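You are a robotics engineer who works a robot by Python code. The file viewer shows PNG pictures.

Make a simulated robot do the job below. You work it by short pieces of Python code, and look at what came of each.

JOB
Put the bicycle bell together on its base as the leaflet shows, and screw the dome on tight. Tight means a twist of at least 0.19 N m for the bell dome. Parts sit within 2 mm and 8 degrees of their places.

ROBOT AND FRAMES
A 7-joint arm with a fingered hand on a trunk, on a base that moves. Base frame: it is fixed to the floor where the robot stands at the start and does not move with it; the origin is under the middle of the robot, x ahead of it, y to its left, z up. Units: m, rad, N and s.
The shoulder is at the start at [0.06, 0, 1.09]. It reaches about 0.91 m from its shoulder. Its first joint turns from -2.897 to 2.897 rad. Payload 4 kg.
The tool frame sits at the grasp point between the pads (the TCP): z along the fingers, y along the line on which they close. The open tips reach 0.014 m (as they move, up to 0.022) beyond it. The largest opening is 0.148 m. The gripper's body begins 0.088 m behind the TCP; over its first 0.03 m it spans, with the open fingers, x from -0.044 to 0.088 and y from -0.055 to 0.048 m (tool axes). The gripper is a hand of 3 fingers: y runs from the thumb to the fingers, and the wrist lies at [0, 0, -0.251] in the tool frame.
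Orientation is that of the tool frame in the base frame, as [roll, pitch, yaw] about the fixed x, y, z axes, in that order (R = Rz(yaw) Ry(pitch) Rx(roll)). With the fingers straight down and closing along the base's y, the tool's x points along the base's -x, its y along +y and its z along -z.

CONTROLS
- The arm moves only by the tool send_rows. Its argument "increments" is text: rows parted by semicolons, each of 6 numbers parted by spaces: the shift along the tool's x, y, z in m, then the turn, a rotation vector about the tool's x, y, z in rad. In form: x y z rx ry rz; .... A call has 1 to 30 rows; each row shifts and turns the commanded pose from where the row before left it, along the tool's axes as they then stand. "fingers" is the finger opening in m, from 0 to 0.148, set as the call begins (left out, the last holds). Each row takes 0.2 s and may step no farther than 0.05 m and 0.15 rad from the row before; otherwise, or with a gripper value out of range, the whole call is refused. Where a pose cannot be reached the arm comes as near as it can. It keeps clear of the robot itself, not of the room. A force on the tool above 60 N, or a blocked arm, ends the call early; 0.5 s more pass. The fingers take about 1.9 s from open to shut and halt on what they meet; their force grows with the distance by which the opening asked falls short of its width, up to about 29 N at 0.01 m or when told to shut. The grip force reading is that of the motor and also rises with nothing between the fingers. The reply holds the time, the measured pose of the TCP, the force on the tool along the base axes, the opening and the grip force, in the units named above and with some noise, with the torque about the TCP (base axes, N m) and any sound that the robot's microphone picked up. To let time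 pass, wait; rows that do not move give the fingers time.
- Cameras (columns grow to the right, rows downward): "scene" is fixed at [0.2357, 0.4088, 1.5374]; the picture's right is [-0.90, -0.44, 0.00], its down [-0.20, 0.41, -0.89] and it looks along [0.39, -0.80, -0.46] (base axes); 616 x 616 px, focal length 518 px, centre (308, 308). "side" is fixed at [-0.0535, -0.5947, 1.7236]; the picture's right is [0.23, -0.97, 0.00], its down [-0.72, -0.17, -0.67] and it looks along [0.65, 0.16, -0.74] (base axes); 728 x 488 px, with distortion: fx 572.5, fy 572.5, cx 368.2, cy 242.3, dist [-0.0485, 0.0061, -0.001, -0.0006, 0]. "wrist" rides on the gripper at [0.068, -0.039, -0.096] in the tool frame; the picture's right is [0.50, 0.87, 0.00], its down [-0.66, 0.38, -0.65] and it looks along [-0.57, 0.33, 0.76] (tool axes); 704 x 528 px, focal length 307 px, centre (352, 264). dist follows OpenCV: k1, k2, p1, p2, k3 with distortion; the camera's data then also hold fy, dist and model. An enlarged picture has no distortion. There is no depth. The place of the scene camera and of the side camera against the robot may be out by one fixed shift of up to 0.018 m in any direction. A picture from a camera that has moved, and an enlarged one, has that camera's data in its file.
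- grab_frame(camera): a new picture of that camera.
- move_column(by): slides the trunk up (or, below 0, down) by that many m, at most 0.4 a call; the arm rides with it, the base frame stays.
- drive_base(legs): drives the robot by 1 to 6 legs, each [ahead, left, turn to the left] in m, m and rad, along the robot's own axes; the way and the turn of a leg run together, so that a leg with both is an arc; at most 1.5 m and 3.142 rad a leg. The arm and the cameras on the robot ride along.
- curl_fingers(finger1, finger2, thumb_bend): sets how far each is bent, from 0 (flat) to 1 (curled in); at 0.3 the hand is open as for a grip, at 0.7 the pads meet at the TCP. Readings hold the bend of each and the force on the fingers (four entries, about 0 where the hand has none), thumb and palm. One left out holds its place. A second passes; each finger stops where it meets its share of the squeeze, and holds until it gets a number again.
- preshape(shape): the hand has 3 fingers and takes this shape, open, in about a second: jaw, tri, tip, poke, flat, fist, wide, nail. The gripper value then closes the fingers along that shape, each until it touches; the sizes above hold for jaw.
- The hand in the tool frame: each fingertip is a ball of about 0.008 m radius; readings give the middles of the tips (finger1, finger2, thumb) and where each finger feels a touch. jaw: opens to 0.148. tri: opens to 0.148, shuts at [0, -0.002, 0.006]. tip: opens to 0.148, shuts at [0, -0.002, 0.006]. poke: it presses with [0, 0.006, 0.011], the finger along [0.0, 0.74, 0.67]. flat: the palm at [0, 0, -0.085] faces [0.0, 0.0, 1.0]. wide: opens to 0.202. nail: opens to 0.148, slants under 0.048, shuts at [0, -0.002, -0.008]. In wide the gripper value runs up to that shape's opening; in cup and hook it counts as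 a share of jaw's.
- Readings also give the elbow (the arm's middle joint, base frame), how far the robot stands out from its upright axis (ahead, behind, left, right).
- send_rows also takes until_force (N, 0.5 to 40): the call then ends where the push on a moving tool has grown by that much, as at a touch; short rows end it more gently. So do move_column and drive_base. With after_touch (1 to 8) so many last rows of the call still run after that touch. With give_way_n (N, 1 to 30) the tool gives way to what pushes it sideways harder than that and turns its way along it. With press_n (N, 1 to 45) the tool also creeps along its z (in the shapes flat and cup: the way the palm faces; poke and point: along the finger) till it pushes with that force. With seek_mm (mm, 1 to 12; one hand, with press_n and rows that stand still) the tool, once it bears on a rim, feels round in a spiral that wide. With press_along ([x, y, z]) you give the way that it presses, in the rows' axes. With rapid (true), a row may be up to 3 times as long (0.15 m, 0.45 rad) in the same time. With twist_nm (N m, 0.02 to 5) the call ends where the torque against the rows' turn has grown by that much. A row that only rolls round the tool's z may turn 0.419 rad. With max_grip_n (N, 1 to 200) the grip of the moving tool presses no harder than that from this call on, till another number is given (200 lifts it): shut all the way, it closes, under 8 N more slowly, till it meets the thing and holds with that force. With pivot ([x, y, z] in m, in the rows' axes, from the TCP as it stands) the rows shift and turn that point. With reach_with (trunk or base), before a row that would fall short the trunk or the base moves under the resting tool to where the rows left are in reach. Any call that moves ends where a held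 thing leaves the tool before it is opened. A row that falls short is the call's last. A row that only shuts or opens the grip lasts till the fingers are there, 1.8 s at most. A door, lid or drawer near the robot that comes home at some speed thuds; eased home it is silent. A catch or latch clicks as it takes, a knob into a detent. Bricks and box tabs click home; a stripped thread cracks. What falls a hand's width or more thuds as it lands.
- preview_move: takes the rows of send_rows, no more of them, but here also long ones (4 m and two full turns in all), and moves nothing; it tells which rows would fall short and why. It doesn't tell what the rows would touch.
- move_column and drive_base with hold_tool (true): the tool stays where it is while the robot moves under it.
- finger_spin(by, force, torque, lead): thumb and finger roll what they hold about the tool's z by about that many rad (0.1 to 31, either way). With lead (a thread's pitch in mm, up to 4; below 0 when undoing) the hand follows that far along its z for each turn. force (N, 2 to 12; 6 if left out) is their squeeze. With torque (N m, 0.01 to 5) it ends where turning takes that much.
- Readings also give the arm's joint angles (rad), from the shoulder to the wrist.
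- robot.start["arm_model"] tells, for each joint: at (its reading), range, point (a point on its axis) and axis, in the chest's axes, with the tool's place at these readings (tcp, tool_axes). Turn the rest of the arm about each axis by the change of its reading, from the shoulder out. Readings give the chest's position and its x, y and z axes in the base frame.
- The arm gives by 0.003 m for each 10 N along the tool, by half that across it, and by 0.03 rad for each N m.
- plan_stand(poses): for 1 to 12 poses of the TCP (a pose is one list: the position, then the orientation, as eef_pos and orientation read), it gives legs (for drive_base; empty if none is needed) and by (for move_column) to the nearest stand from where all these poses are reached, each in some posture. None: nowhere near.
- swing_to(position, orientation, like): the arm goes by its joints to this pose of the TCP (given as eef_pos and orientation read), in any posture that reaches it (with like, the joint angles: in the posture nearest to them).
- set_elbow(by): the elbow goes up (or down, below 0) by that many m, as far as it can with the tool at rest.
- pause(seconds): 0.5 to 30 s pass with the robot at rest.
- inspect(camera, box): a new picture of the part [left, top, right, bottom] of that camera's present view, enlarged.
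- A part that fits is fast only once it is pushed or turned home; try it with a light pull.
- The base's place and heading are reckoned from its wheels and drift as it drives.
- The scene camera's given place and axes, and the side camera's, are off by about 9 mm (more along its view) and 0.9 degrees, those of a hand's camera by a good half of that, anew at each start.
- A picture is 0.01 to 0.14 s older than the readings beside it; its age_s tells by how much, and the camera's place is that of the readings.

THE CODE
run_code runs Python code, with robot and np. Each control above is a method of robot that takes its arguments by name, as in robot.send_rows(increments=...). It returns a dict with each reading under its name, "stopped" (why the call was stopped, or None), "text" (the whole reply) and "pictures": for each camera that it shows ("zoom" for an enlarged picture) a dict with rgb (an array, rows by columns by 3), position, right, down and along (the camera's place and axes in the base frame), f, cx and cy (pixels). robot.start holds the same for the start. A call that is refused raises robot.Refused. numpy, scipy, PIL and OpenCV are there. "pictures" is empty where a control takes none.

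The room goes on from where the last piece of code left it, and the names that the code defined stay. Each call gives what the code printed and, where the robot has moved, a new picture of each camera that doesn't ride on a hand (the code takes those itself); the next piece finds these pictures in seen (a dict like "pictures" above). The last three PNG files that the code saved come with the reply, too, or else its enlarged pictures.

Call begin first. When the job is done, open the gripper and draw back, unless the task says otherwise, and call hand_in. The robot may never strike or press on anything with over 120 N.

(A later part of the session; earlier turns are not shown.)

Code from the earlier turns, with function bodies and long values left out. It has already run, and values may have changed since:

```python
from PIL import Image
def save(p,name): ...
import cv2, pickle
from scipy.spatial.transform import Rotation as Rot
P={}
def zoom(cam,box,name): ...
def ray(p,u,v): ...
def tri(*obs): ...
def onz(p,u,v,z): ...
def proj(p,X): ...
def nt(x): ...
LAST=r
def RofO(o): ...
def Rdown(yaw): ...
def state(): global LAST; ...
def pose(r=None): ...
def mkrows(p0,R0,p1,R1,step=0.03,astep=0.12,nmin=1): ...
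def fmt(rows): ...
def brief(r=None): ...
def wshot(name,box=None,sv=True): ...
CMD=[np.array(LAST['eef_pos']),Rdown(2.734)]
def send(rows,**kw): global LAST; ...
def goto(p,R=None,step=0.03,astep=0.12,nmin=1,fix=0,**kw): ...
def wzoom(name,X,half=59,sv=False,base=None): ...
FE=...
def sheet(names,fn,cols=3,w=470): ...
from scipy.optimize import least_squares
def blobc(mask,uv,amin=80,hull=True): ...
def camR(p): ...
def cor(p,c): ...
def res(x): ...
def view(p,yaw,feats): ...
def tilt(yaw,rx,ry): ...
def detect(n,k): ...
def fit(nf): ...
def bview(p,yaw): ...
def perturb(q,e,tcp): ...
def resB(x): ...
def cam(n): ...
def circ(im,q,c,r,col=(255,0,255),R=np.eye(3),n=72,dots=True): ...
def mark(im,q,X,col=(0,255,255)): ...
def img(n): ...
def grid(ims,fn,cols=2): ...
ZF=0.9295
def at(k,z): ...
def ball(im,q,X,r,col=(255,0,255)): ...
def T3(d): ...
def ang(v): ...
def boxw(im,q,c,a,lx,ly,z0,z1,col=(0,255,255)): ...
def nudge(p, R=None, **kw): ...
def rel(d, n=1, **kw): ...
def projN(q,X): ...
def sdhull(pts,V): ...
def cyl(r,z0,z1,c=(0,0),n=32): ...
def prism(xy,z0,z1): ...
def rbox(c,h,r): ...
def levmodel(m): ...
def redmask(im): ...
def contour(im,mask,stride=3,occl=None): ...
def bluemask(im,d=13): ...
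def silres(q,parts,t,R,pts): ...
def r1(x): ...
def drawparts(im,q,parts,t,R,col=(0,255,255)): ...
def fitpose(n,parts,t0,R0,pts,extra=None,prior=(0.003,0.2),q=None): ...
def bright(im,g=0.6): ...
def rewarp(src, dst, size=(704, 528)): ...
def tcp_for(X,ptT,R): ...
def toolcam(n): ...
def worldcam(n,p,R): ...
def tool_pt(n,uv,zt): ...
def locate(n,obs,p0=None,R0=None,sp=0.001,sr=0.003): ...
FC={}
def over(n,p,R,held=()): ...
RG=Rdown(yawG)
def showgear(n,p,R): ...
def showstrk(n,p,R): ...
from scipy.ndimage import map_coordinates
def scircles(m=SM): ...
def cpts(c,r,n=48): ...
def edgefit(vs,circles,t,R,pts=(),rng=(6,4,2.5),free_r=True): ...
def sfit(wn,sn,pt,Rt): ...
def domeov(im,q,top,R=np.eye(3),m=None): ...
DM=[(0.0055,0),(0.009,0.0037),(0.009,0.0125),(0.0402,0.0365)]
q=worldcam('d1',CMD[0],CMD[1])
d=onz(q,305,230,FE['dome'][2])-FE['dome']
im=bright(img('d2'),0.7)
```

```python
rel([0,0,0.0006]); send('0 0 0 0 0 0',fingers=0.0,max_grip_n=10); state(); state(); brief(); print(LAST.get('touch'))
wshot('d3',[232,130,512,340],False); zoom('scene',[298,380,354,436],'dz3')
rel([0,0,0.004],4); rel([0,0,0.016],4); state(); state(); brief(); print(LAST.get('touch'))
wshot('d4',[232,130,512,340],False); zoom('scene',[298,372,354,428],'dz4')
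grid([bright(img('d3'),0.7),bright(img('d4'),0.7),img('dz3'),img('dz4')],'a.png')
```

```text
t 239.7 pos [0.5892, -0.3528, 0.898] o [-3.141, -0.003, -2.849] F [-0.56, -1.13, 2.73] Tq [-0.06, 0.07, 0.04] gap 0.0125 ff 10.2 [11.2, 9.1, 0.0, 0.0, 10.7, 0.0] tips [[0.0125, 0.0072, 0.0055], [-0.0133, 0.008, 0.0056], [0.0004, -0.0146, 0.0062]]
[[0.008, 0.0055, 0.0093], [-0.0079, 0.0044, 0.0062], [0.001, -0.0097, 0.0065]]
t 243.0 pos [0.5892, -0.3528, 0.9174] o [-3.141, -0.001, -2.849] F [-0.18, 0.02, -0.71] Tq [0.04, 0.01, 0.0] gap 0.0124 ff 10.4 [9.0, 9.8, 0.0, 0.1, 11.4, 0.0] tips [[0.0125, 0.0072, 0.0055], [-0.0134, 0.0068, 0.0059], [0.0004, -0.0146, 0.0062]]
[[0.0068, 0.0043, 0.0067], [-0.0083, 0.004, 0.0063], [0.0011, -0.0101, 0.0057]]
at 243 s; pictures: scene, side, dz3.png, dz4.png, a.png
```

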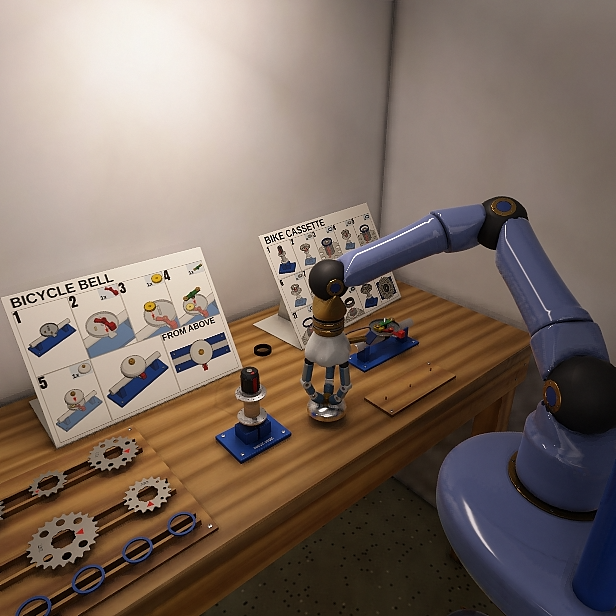

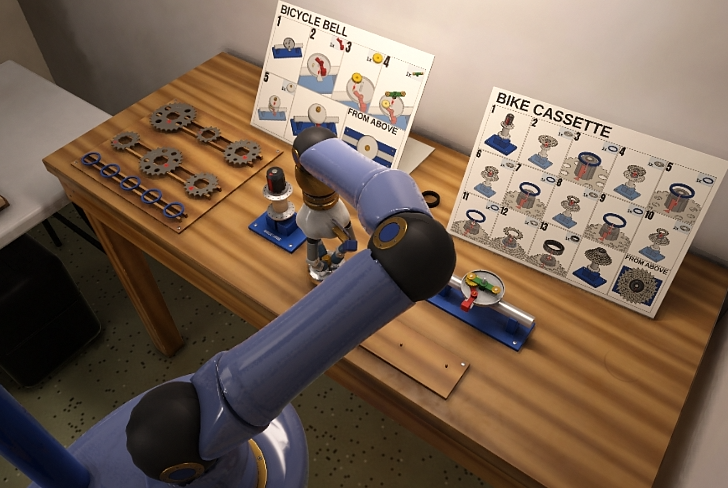

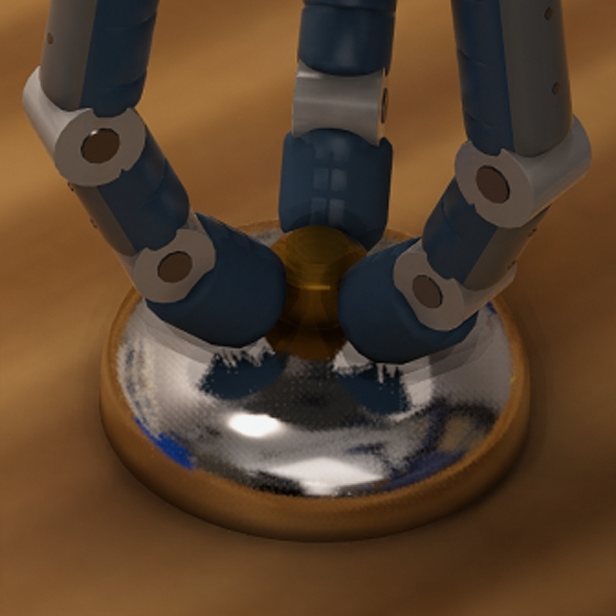

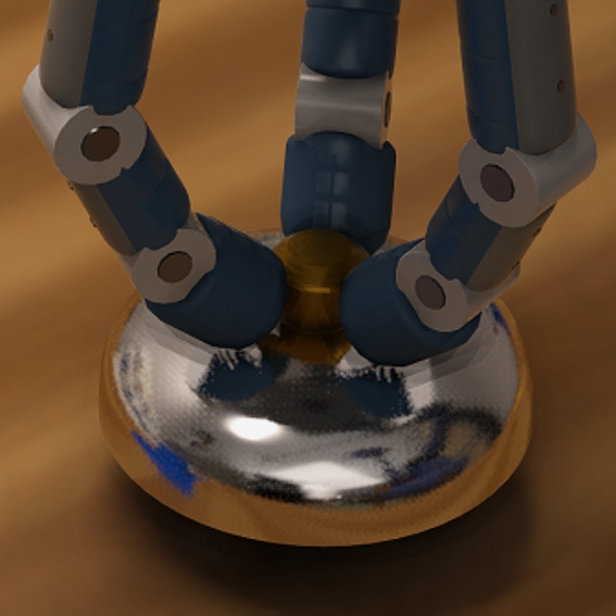

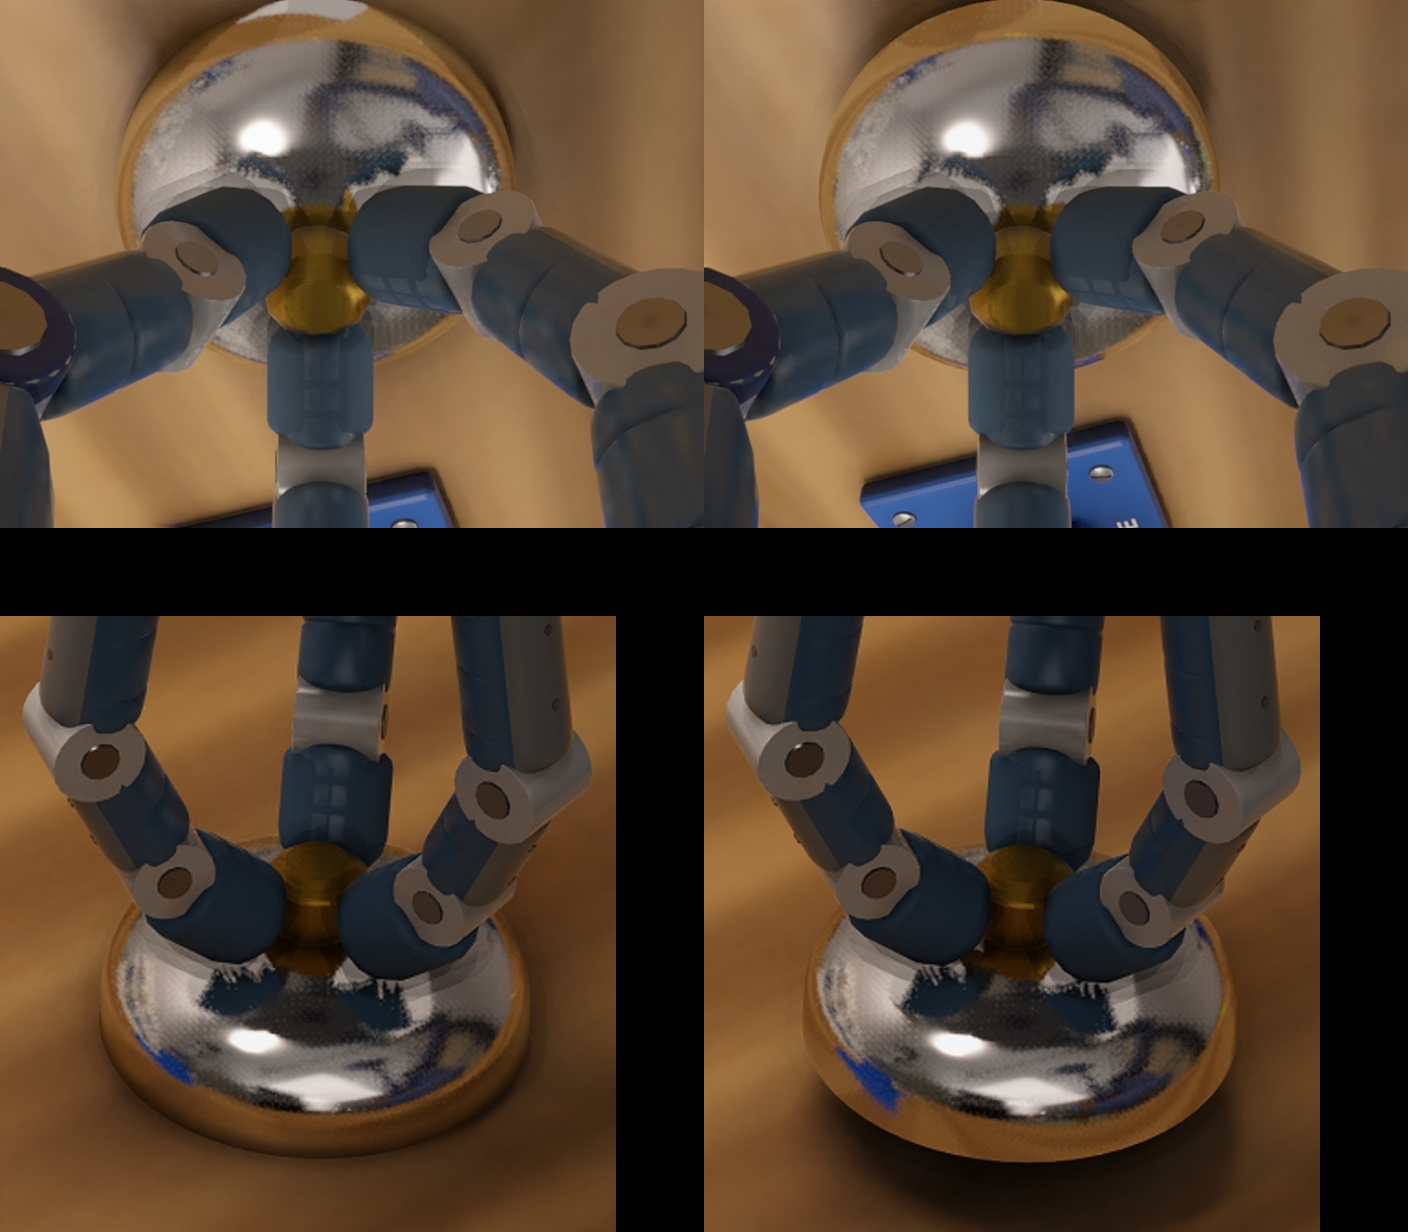

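```python
RD=Rdown(np.radians(204))
goto(np.r_[CMD[0][:2],1.025],step=0.012)
goto([0.570,-0.6407,1.025],RD,step=0.02); goto([0.570,-0.6407,1.003],RD,step=0.006); state(); state(); brief(); print(LAST['joint angles'])
wshot('e0',[222,50,542,330],False); zoom('scene',[355,290,415,350],'ez'); zoom('side',[435,240,535,320],'es')
Image.fromarray(cv2.resize(over('e0',CMD[0],CMD[1]),None,fx=2,fy=2,interpolation=cv2.INTER_CUBIC)).save('a.png')
```

```text
t 251.0 pos [0.5711, -0.6413, 1.0022] o [-3.141, -0.006, -2.721] F [-0.29, 0.05, -0.76] Tq [0.01, 0.01, 0.0] gap 0.0121 ff 10.0 [8.1, 9.4, 0.1, 0.0, 10.9, 0.0] tips [[0.0132, 0.0066, 0.0063], [-0.0134, 0.0068, 0.0059], [0.0004, -0.0146, 0.0062]]
[-2.175, -1.112, -1.662, 1.365, -1.107, 1.588, -2.018]
at 251 s; pictures: scene, side, ez.png, es.png, a.png
```

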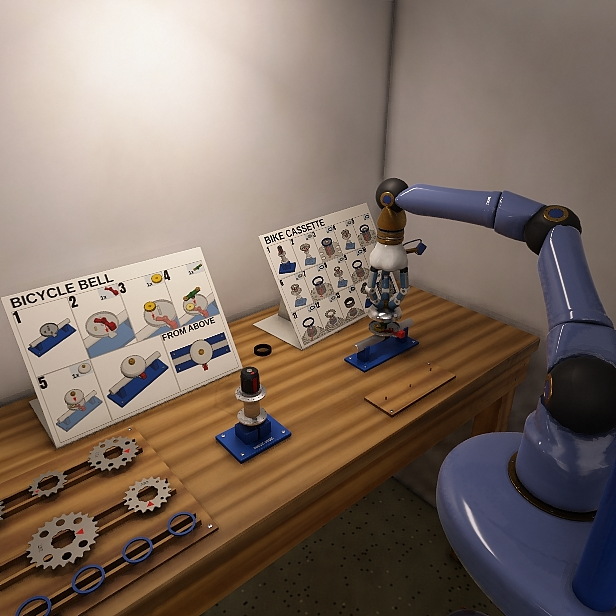

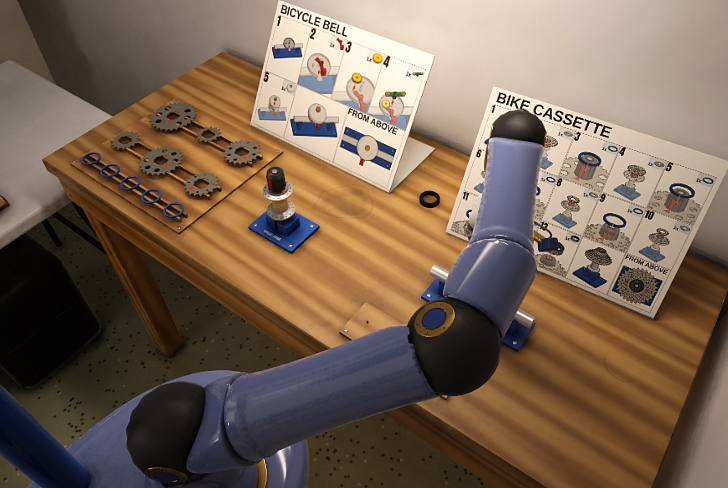

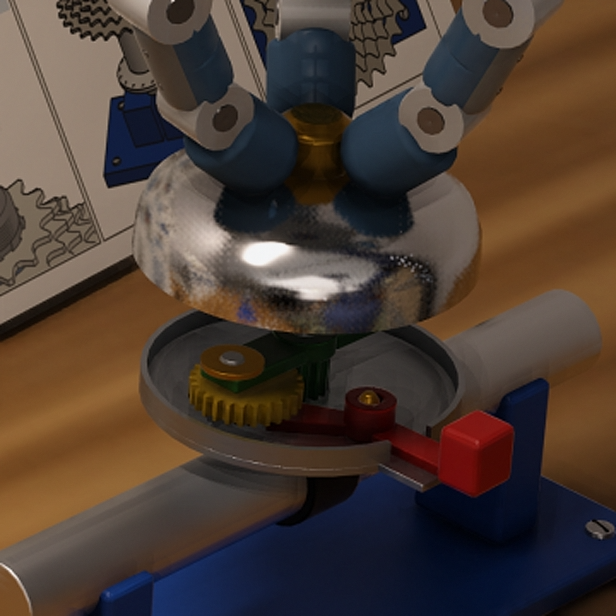

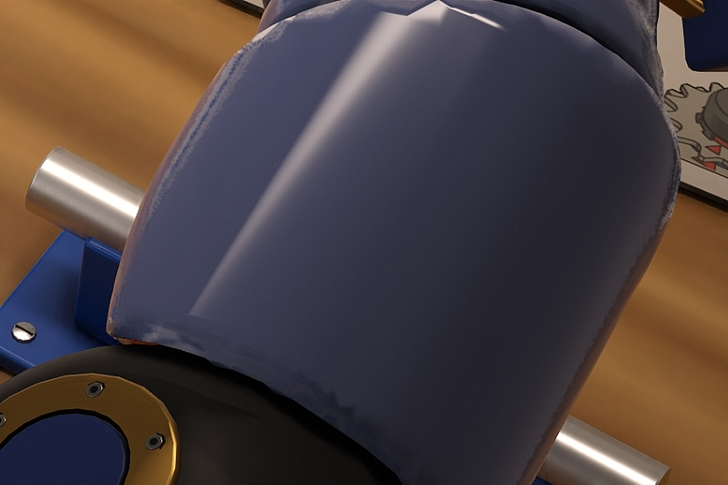

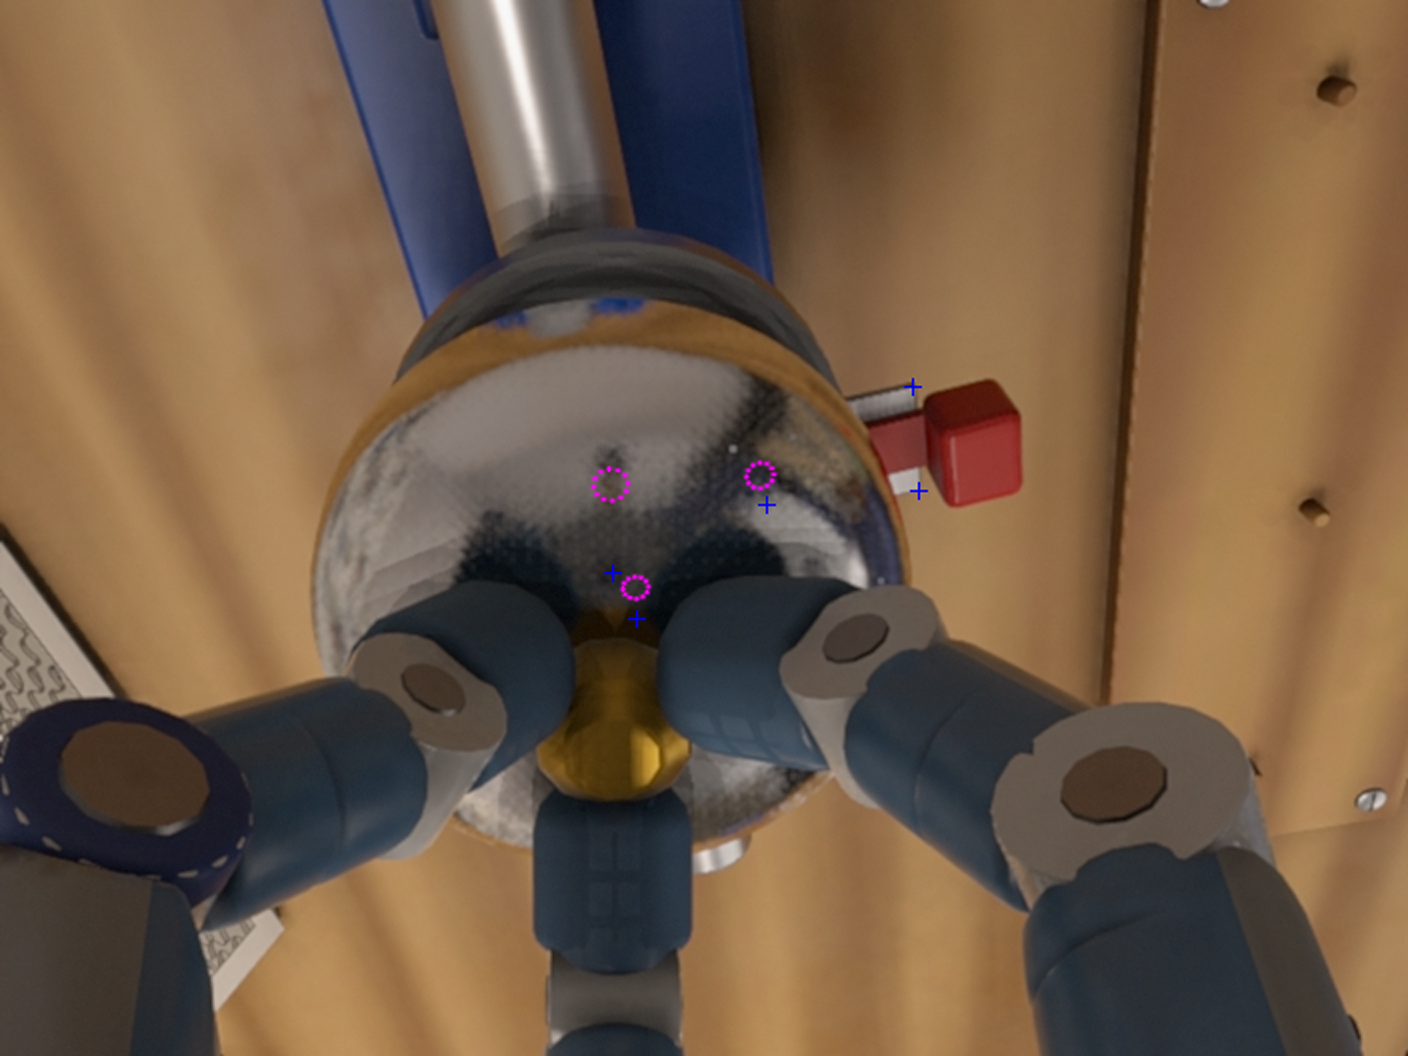

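```python
pt,Rt=locate('e0',{'tabA':(458.5,191),'tabB':(460,244.5),'scr1':(685.5,400)},CMD[0],CMD[1])
HD=0.0365
def arcfit(vs,t,R,r0,pts=(),rng=(7,4,2.5),half=80,tilt_sd=0.05,r_sd=0.0005):
    r=r0; R00=R.copy()
    for w in rng:
        D=[]
        for q,im,wt in vs:
            g=cv2.GaussianBlur(np.sqrt(im.astype(np.float32)),(0,0),1.0)
            d=R.T@(q['position']-t); a=np.arctan2(d[1],d[0])+np.radians(np.linspace(-half,half,60)); U=np.c_[np.cos(a),np.sin(a),0*a]
            u=projN(q,t+r*U@R.T); tg=np.gradient(u,axis=0); nn=np.c_[tg[:,1],-tg[:,0]]; nn/=np.linalg.norm(nn,axis=1)[:,None]
            ss=np.arange(-w-1,w+1.01,0.25); S=u[:,None]+ss[None,:,None]*nn[:,None]-0.5
            V=np.stack([map_coordinates(g[...,k],[S[...,1],S[...,0]],order=1,mode='nearest') for k in range(3)],-1)
            G=np.linalg.norm(V[:,8:]-V[:,:-8],axis=-1); j=G.argmax(1); ok=(j>0)&(j<G.shape[1]-1)&(G.max(1)>0.35)&(u[:,1]>3)
            D.append((q,U,ok,u+ss[j+4][:,None]*nn,nn,wt))
        def f(x):
            t2=t+x[:3];R2=Rot.from_rotvec([x[3],x[4],0]).as_matrix()@R; out=[]
            for q,U,ok,e,nn,wt in D: out.append(wt*(((projN(q,t2+(r+x[5])*U@R2.T)-e)*nn).sum(1))[ok])
            for q,X,uv,wt in pts: out.append(wt*(proj(q,t2+R2@np.array(X))-np.array(uv)))
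            out.append([(r+x[5]-r0)/r_sd]); out.append(Rot.from_matrix(R2@R00.T).as_rotvec()[:2]/tilt_sd)
            return np.concatenate(out)
        s=least_squares(f,np.zeros(6),loss='soft_l1',f_scale=0.7,x_scale=[.0003]*3+[.01]*2+[.0002])
        t=t+s.x[:3];R=Rot.from_rotvec([s.x[3],s.x[4],0]).as_matrix()@R; r+=s.x[5]
    ims=[]
    for q,im,wt in vs:
        im=bright(im,0.7); circ(im,q,t,r,R=R,n=60); circ(im,q,t+R[:,2]*HD,0.0055,R=R,n=16); circ(im,q,t+R[:,2]*(HD-0.0037),0.009,R=R,n=16); ims.append(im)
    return t,R,r,ims
wshot('e1',[252,115,492,305],False)
qw=worldcam('e1',pt,Rt); qs=cor(P['ez'],FC['sc'])
tD,RDm,r,ims=arcfit([(qw,img('e1'),1),(qs,img('ez'),1)],pt+Rt@np.array([0,0,0.038]),np.eye(3),0.0405,half=72)
print('rim centre',tD-FE['post'],'tilt',Rot.from_matrix(RDm).as_rotvec(degrees=True),r,'in tool',Rt.T@(tD-pt))
for im,q in zip(ims,(qw,qs)): circ(im,q,at('post',ZF-0.002),0.0385,(0,255,0),n=60); circ(im,q,at('post',ZF+0.0045),0.0385,(0,255,255),n=60)
grid([cv2.resize(i,None,fx=1.2,fy=1.2) for i in ims],'a.png')
```

```text
locate e0 dp [ 0.78  0.69 -0.15] dr [-1.6  0.3  4.8] res [-0.8  1.   0.6 -0.5  0.4 -0.7]
rim centre [ 0.0011 -0.0001  0.0078] tilt [1.0685 0.255  0.0065] 0.04027732608571587 in tool [ 0.0001 -0.0008  0.0372]
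at 251 s; pictures: a.png
```

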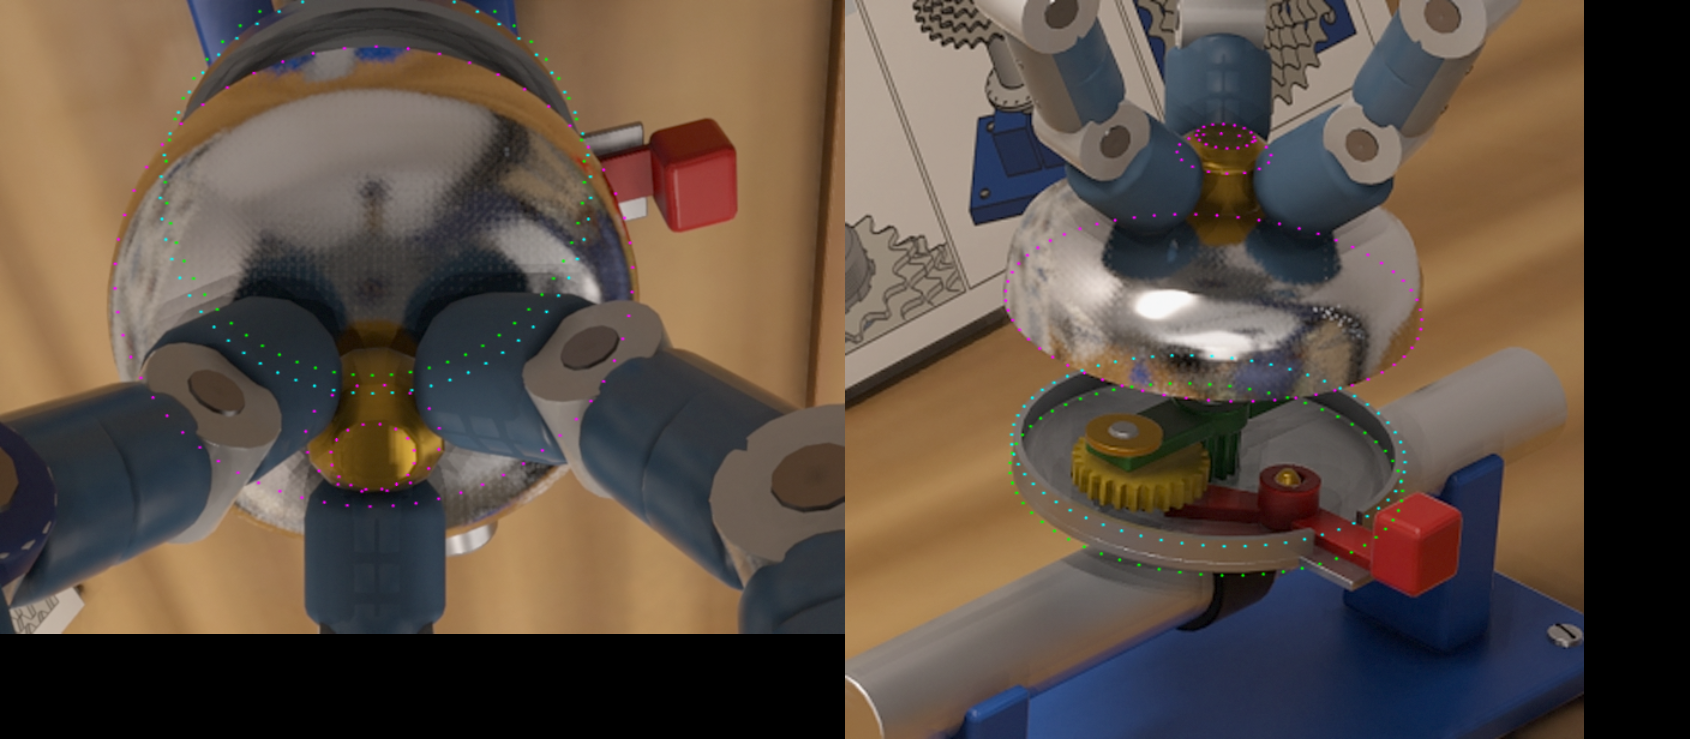

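```python
rel([-0.00115,0.00035,0]); rel([0,0,-0.015],15,until_force=2.5); state(); brief()
pe=pt+[-0.00115,0.00035,-0.015]
wshot('e2',[252,115,492,305],False); wshot('e3',[420,150,704,363],False); zoom('scene',[358,298,412,352],'ez')
grid([over('e2',pe,Rt),over('e3',pe,Rt)],'a.png')
```

```text
t 255.7 pos [0.5692, -0.6391, 0.9886] o [-3.14, -0.006, -2.721] F [-0.06, 0.01, -0.39] Tq [0.01, -0.02, -0.01] gap 0.0125 ff 10.4 [7.1, 10.1, 0.0, 0.1, 10.7, 0.0] tips [[0.0129, 0.0061, 0.006], [-0.0134, 0.0068, 0.0059], [0.0004, -0.0146, 0.0062]]
at 256 s; pictures: scene, side, ez.png, a.png
```

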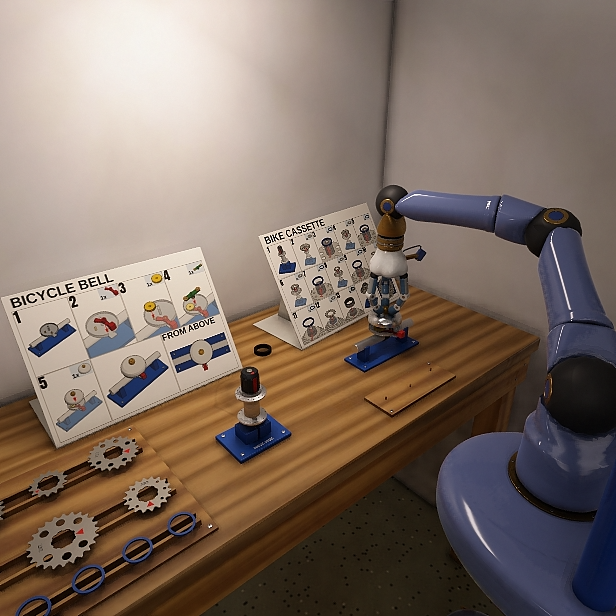

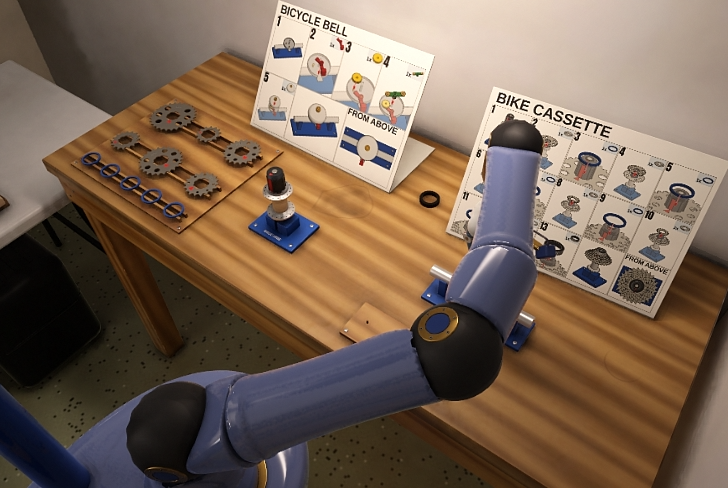

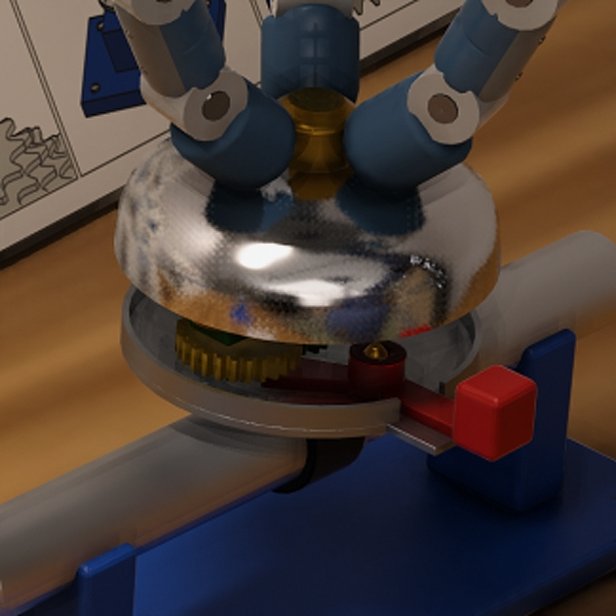

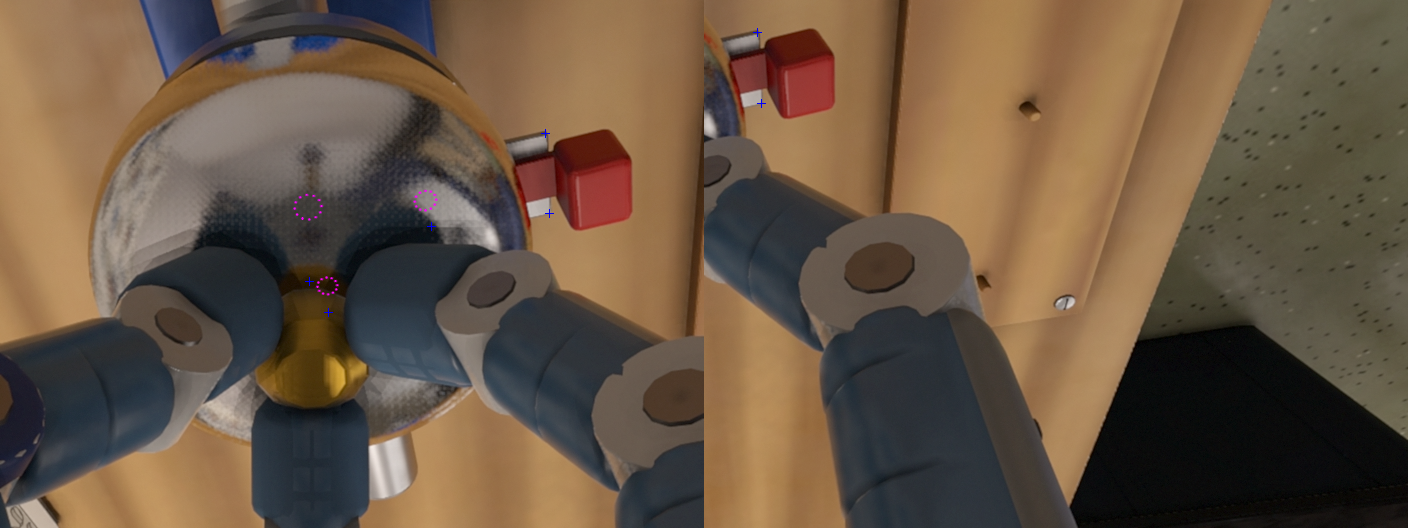

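```python
def conv(src,dst,uv):
    a,b=P[src],P[dst]; k=b['f']/a['f']; return (b['cx']+k*(uv[0]-a['cx']),b['cy']+k*(uv[1]-a['cy']))
pt,Rt=locate('e2',{'tabA':(547,131),'tabB':(550,212),'scr1':conv('e3','e2',(361,302))},pe,Rt)
qw=worldcam('e2',pt,Rt); qs=cor(P['ez'],FC['sc'])
tD,RDm,r,ims=arcfit([(qw,img('e2'),1),(qs,img('ez'),1)],pt+Rt@np.array([0,-0.0008,0.0372]),np.eye(3),0.0403,half=72,rng=(4,3,2.5),pts=[(qs,(0,0,HD),(318,100),1),(qw,(0,0,HD),(313,381),1)])
print('rim centre',tD-FE['post'],'nut',tD+RDm[:,2]*0.015-FE['post'],'tilt',Rot.from_matrix(RDm).as_rotvec(degrees=True),r,'in tool',Rt.T@(tD-pt))
for im,q in zip(ims,(qw,qs)): circ(im,q,at('post',ZF-0.002),0.0379,(0,255,0),n=60); circ(im,q,at('post',ZF+0.0055),0.0379,(0,255,255),n=60)
grid([cv2.resize(i,None,fx=1.2,fy=1.2) for i in ims],'a.png')
```

```text
locate e2 dp [ 0.36  0.44 -0.15] dr [0. 0. 1.] res [-0.4  0.6  0.4 -0.6  0.1 -0. ]
rim centre [-0.     -0.     -0.0069] nut [ 0.0001 -0.0002  0.008 ] tilt [0.6293 0.6076 0.0103] 0.04015337121232344 in tool [ 0.0006 -0.0013  0.0368]
at 256 s; pictures: a.png
```

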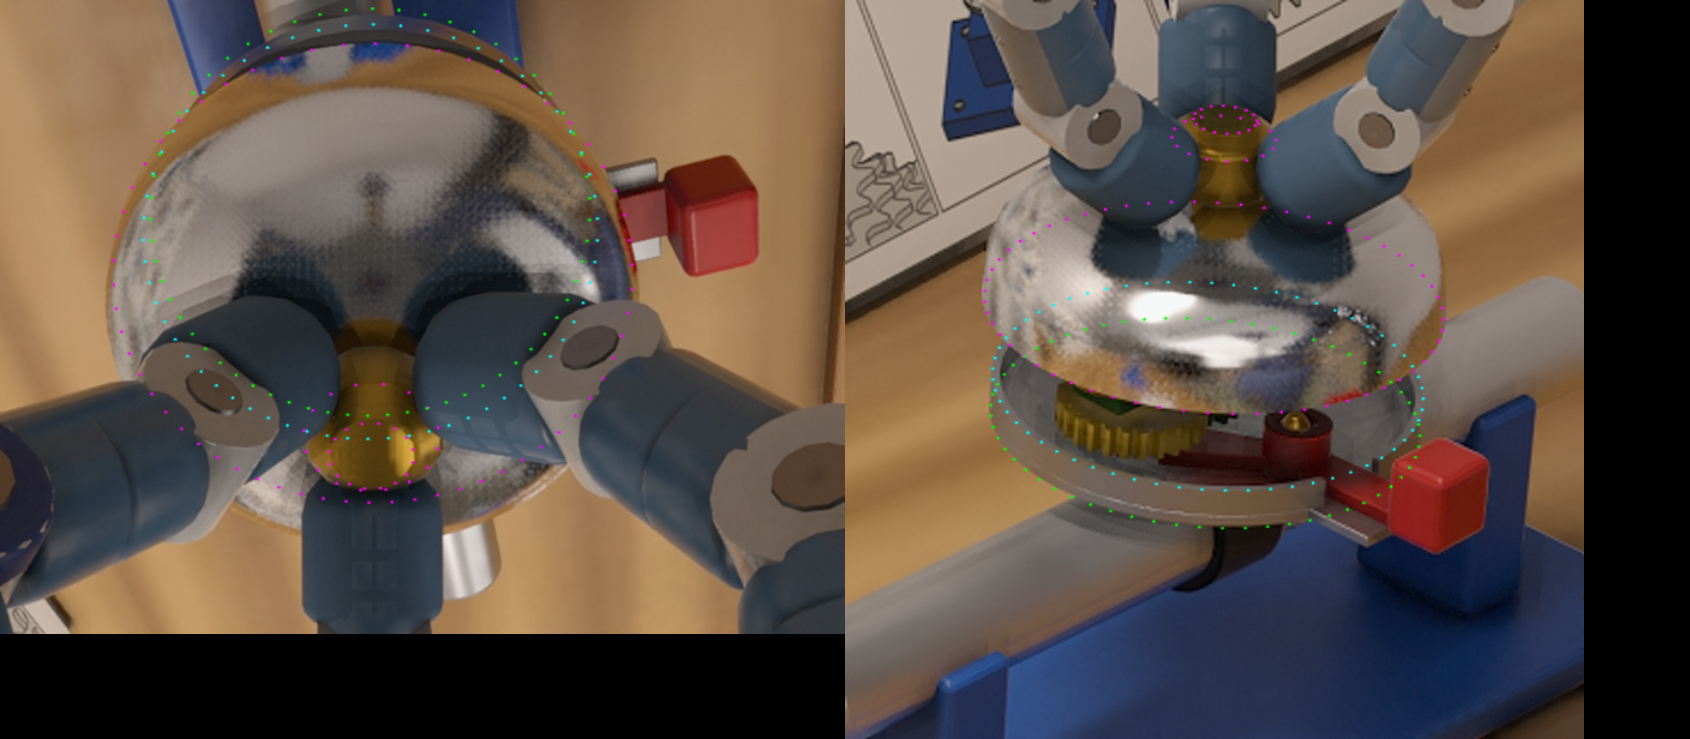

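```python
rel([0,0,-0.015],25,until_force=2.5); print(LAST['text']); state(); brief()
zoom('scene',[358,298,412,352],'ez2'); wshot('e4',[252,115,492,305])
```

```text
STOPPED: stopped in row 19: the force on the tool changed by as much as was asked; the commanded pose now lies on the row's line, as far along as the tool got
time: 259.9
eef_pos: [0.5701, -0.6404, 0.9775]
orientation: [-3.141, -0.007, -2.721]
ft_force: [-0.1, 0.7, 0.4]
ft_torque: [-0.01, 0.02, 0.0]
finger_gap: 0.0127
finger_force: 9.8
shape: tip
bend: [0.67, 0.67, 0.67]
finger forces: [8.4, 10.1, 0.0, 0.0, 11.1, 0.1]
fingertips: [[0.0129, 0.0073, 0.0065], [-0.0134, 0.0068, 0.0059], [0.0004, -0.0146, 0.0062]]
touch: [[0.0077, 0.005, 0.0075], [-0.0083, 0.0037, 0.0062], [0.0003, -0.0097, 0.0062]]
joint angles: [-2.164, -1.141, -1.686, 1.41, -1.133, 1.541, -1.997]
elbow: [0.2489, -0.6028, 1.2275]
joints allow a turn about the tool's z of: [5.411, -1.047]
trunk travel left (down, up): [-0.523, 0.067]
robot x, y, heading: [0.0996, -0.2827, -0.406]
stands out: [0.624, 0.327, 0.356, 0.312]
chest position: [0.0992, -0.2856, 1.0883]
chest axes: [[0.9184, -0.3957, 0.0], [0.3957, 0.9184, 0.0], [0.0, 0.0, 1.0]]
stopped in row 19: the force on the tool changed by as much as was asked; the commanded pose now lies on the row's line, as far along as the tool got
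t 260.4 pos [0.5701, -0.6404, 0.9775] o [-3.141, -0.007, -2.721] F [-0.81, 0.28, 0.76] Tq [0.02, 0.02, 0.0] gap 0.0127 ff 10.0 [8.5, 10.2, 0.1, 0.0, 11.1, 0.1] tips [[0.0129, 0.0073, 0.0065], [-0.0134, 0.0068, 0.0059], [0.0004, -0.0146, 0.0062]]
at 260 s; pictures: scene, side, ez2.png, e4.png
```

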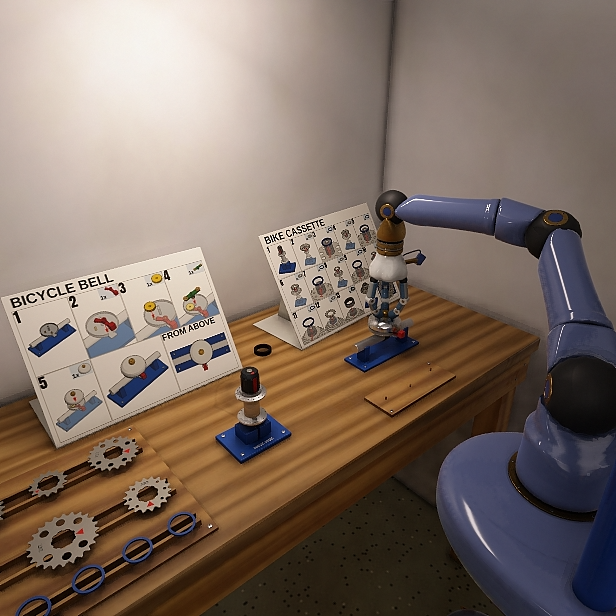

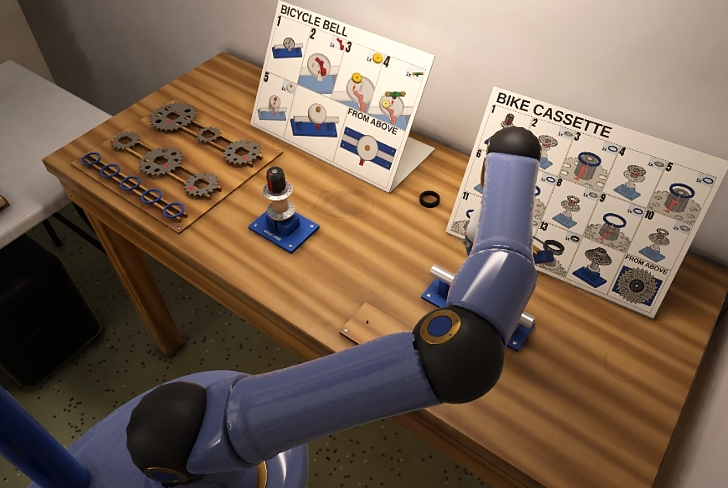

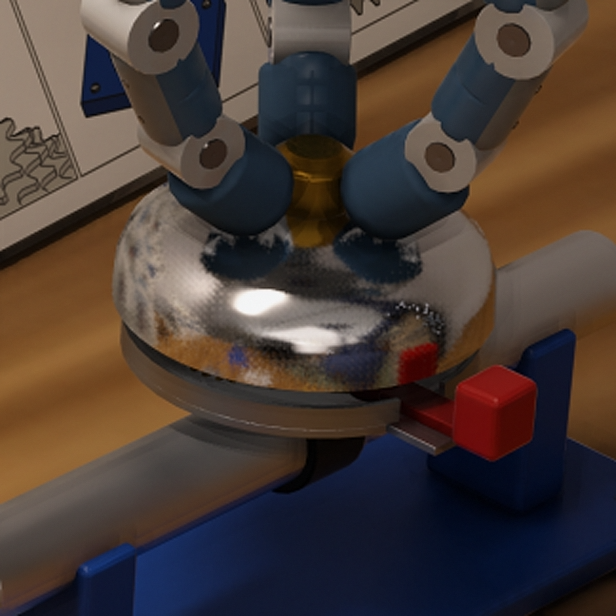

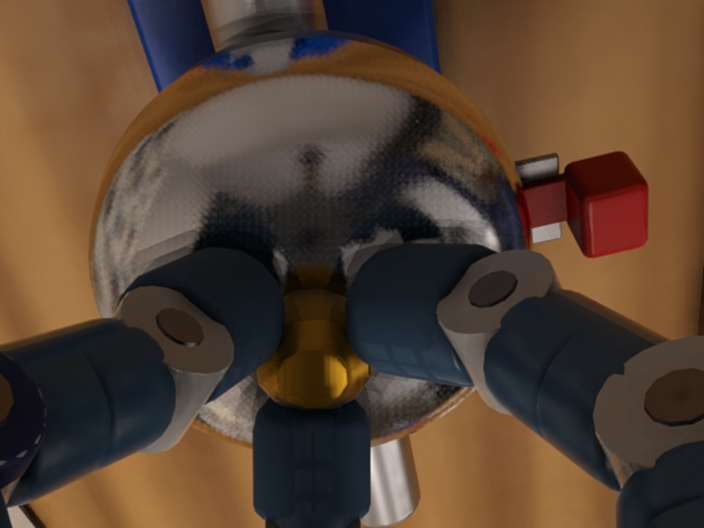

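```python
ZD=[0.9398]
def domez(name='ez',show=None):
    zoom('scene',[358,298,412,352],name); q=cor(P[name],FC['sc']); im=img(name)
    g=cv2.GaussianBlur(np.sqrt(im.astype(np.float32)),(0,0),1.0)
    d=q['position']-FE['post']; a=np.arctan2(d[1],d[0])+np.radians(np.linspace(-70,35,80)); U=np.c_[np.cos(a),np.sin(a),0*a]
    zs=ZD[-1]+np.arange(-0.002,0.0012,0.00005); sc_=[]
    for z in zs:
        u=projN(q,at('post',z)+0.0402*U)-0.5
        A=np.stack([map_coordinates(g[...,k],[u[:,1]-1.5,u[:,0]],order=1) for k in range(3)],-1); B=np.stack([map_coordinates(g[...,k],[u[:,1]+1.5,u[:,0]],order=1) for k in range(3)],-1)
        sc_.append((A-B).sum(1).mean())
    z=zs[int(np.argmax(sc_))]; ZD.append(z); im=bright(im,0.7); circ(im,q,at('post',z),0.0402,n=60); print('dome rim above floor: %.2f mm'%((z-ZF)*1000)); return im
def turn(a,n,piv=(0.0002,-0.0007,0),dz=0,**kw):
    global LAST
    LAST=robot.send_rows(increments=fmt([[0,0,dz/n,0,0,a/n]]*n),pivot=list(piv),**kw); CMD[0],CMD[1]=pose()
    print('turn:',LAST['stopped'],LAST['eef_pos'],LAST['orientation'],'F',LAST['ft_force'],'T',LAST['ft_torque'],LAST['finger forces'],'j7',LAST['joint angles'][6],[l for l in LAST['text'].split('\n') if 'sound' in l or 'heard' in l or 'click' in l or 'crack' in l])
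    return LAST
ims=[domez()]
turn(1.5,10,press_n=3,twist_nm=0.12); print(LAST['text']); state(); brief(); ims.append(domez())
grid(ims,'a.png')
```

```text
dome rim above floor: 10.80 mm
turn: None [0.5714, -0.6407, 0.9775] [-3.141, -0.003, 2.063] F [-0.3, -0.4, 3.9] T [0.04, -0.03, 0.04] [11.2, 10.1, 0.1, 0.1, 11.6, 0.0] j7 -0.579 []
time: 262.8
eef_pos: [0.5714, -0.6407, 0.9775]
orientation: [-3.141, -0.003, 2.063]
ft_force: [-0.3, -0.4, 3.9]
ft_torque: [0.04, -0.03, 0.04]
finger_gap: 0.0128
finger_force: 9.7
shape: tip
bend: [0.67, 0.67, 0.67]
finger forces: [11.2, 10.1, 0.1, 0.1, 11.6, 0.0]
fingertips: [[0.013, 0.006, 0.0065], [-0.0134, 0.0068, 0.0059], [0.0004, -0.0146, 0.0062]]
touch: [[0.0089, 0.006, 0.0091], [-0.0084, 0.0043, 0.0056], [0.0012, -0.0094, 0.0067]]
joint angles: [-2.201, -1.002, -1.88, 1.403, -0.948, 1.412, -0.579]
elbow: [0.2535, -0.5832, 1.2606]
joints allow a turn about the tool's z of: [3.84, -2.443]
trunk travel left (down, up): [-0.523, 0.067]
robot x, y, heading: [0.0997, -0.2827, -0.406]
stands out: [0.632, 0.327, 0.356, 0.292]
chest position: [0.0992, -0.2856, 1.0883]
chest axes: [[0.9184, -0.3957, 0.0001], [0.3957, 0.9184, 0.0], [-0.0001, 0.0001, 1.0]]
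t 263.3 pos [0.5714, -0.6407, 0.9775] o [-3.141, -0.003, 2.063] F [0.13, -0.16, 3.3] Tq [0.06, 0.02, 0.04] gap 0.0128 ff 10.1 [10.8, 10.0, 0.0, 0.0, 11.5, 0.0] tips [[0.013, 0.006, 0.0065], [-0.0134, 0.0068, 0.0059], [0.0004, -0.0146, 0.0062]]
dome rim above floor: 10.55 mm
at 263 s; pictures: scene, side, ez.png, a.png
```

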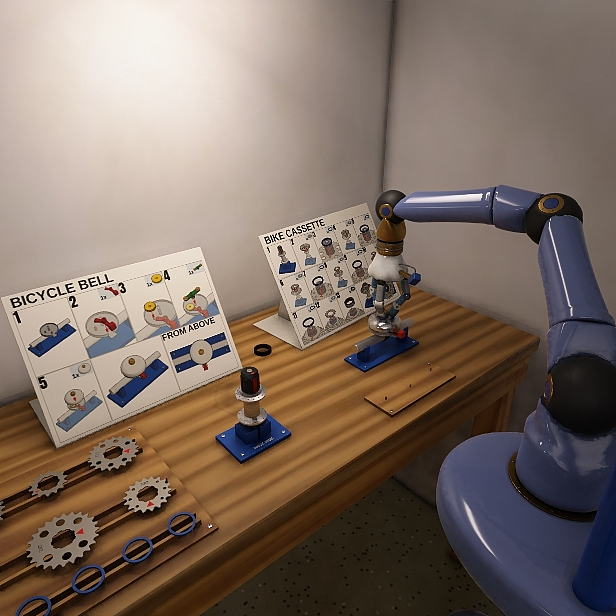

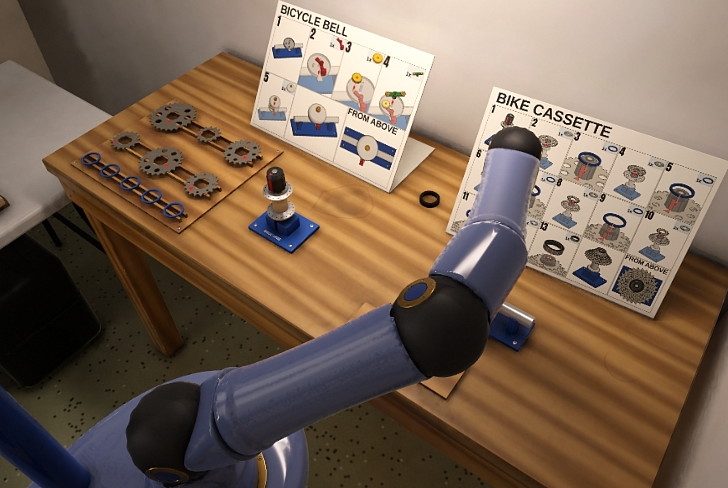

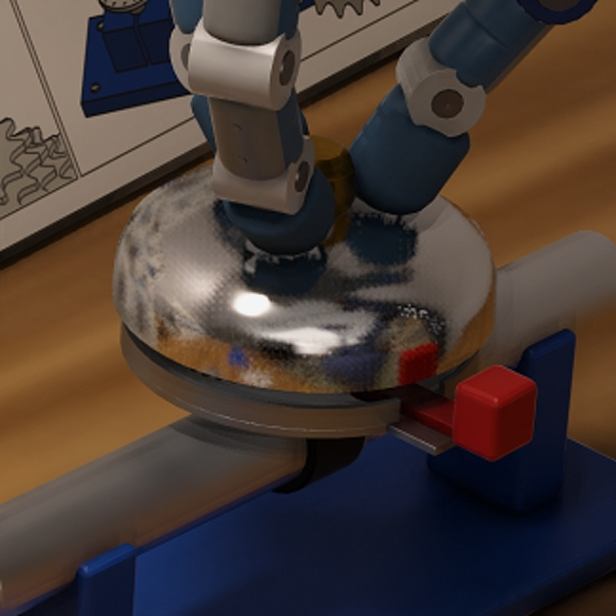

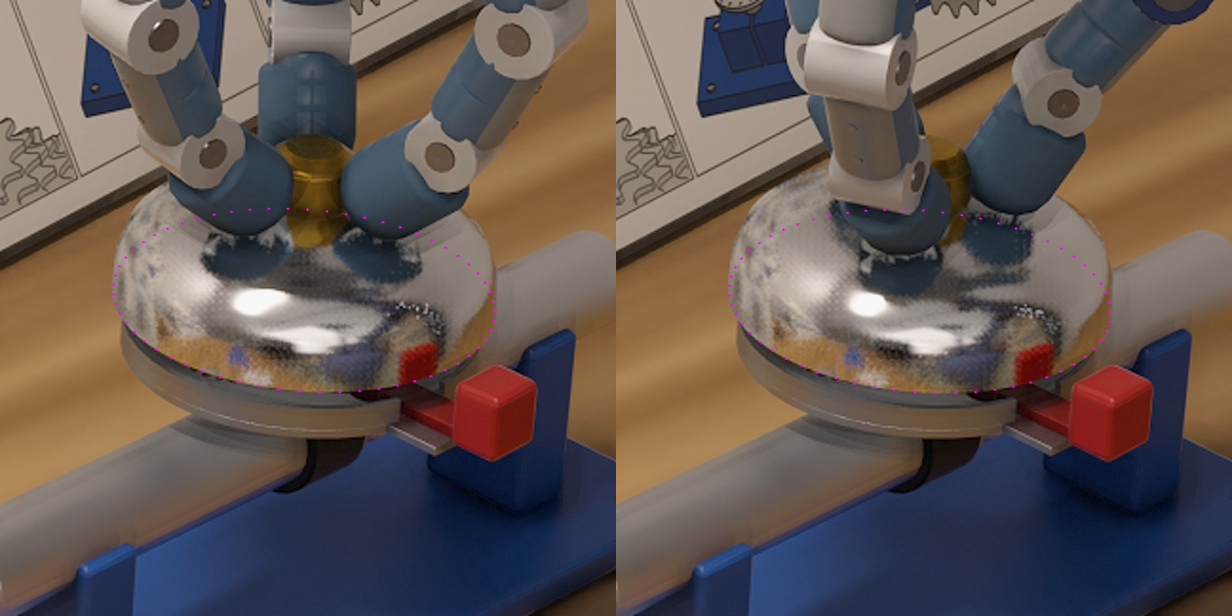

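```python
ims=[]
turn(1.65,11,press_n=2.5,twist_nm=0.12); state(); brief(); ims.append(domez())
if not LAST['stopped']:
    turn(1.65,11,press_n=2.5,twist_nm=0.12); print(LAST["joints allow a turn about the tool's z of"] if "joints allow a turn about the tool's z of" in LAST else LAST['text']); state(); brief(); ims.append(domez())
grid(ims,'a.png')
```

```text
turn: None [0.571, -0.642, 0.9777] [-3.14, -0.001, 0.414] F [0.4, 1.1, -0.2] T [0.0, -0.04, 0.02] [10.0, 10.0, 0.1, 0.1, 11.3, 0.1] j7 0.948 []
t 266.5 pos [0.571, -0.642, 0.9778] o [-3.141, 0.0, 0.417] F [0.24, 0.83, 0.33] Tq [0.07, -0.07, 0.04] gap 0.0122 ff 10.2 [9.3, 9.6, 0.0, 0.1, 10.8, 0.0] tips [[0.0132, 0.0066, 0.0061], [-0.0134, 0.0068, 0.0059], [0.0004, -0.0146, 0.0062]]
dome rim above floor: 10.30 mm
turn: None [0.5704, -0.6413, 0.9766] [3.138, -0.001, -1.234] F [2.5, 1.3, 3.9] T [0.0, -0.05, 0.04] [7.2, 8.0, 0.1, 0.0, 11.2, 0.0] j7 2.457 []
[0.524, -5.76]
t 269.8 pos [0.5705, -0.6413, 0.9766] o [3.137, -0.003, -1.232] F [1.63, 1.03, 2.93] Tq [0.0, -0.03, 0.02] gap 0.0123 ff 10.3 [8.3, 9.9, 0.0, 0.1, 12.4, 0.0] tips [[0.0133, 0.0068, 0.0054], [-0.0133, 0.0065, 0.0062], [0.0004, -0.0146, 0.0062]]
dome rim above floor: 10.00 mm
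at 270 s; pictures: scene, side, ez.png, a.png
```

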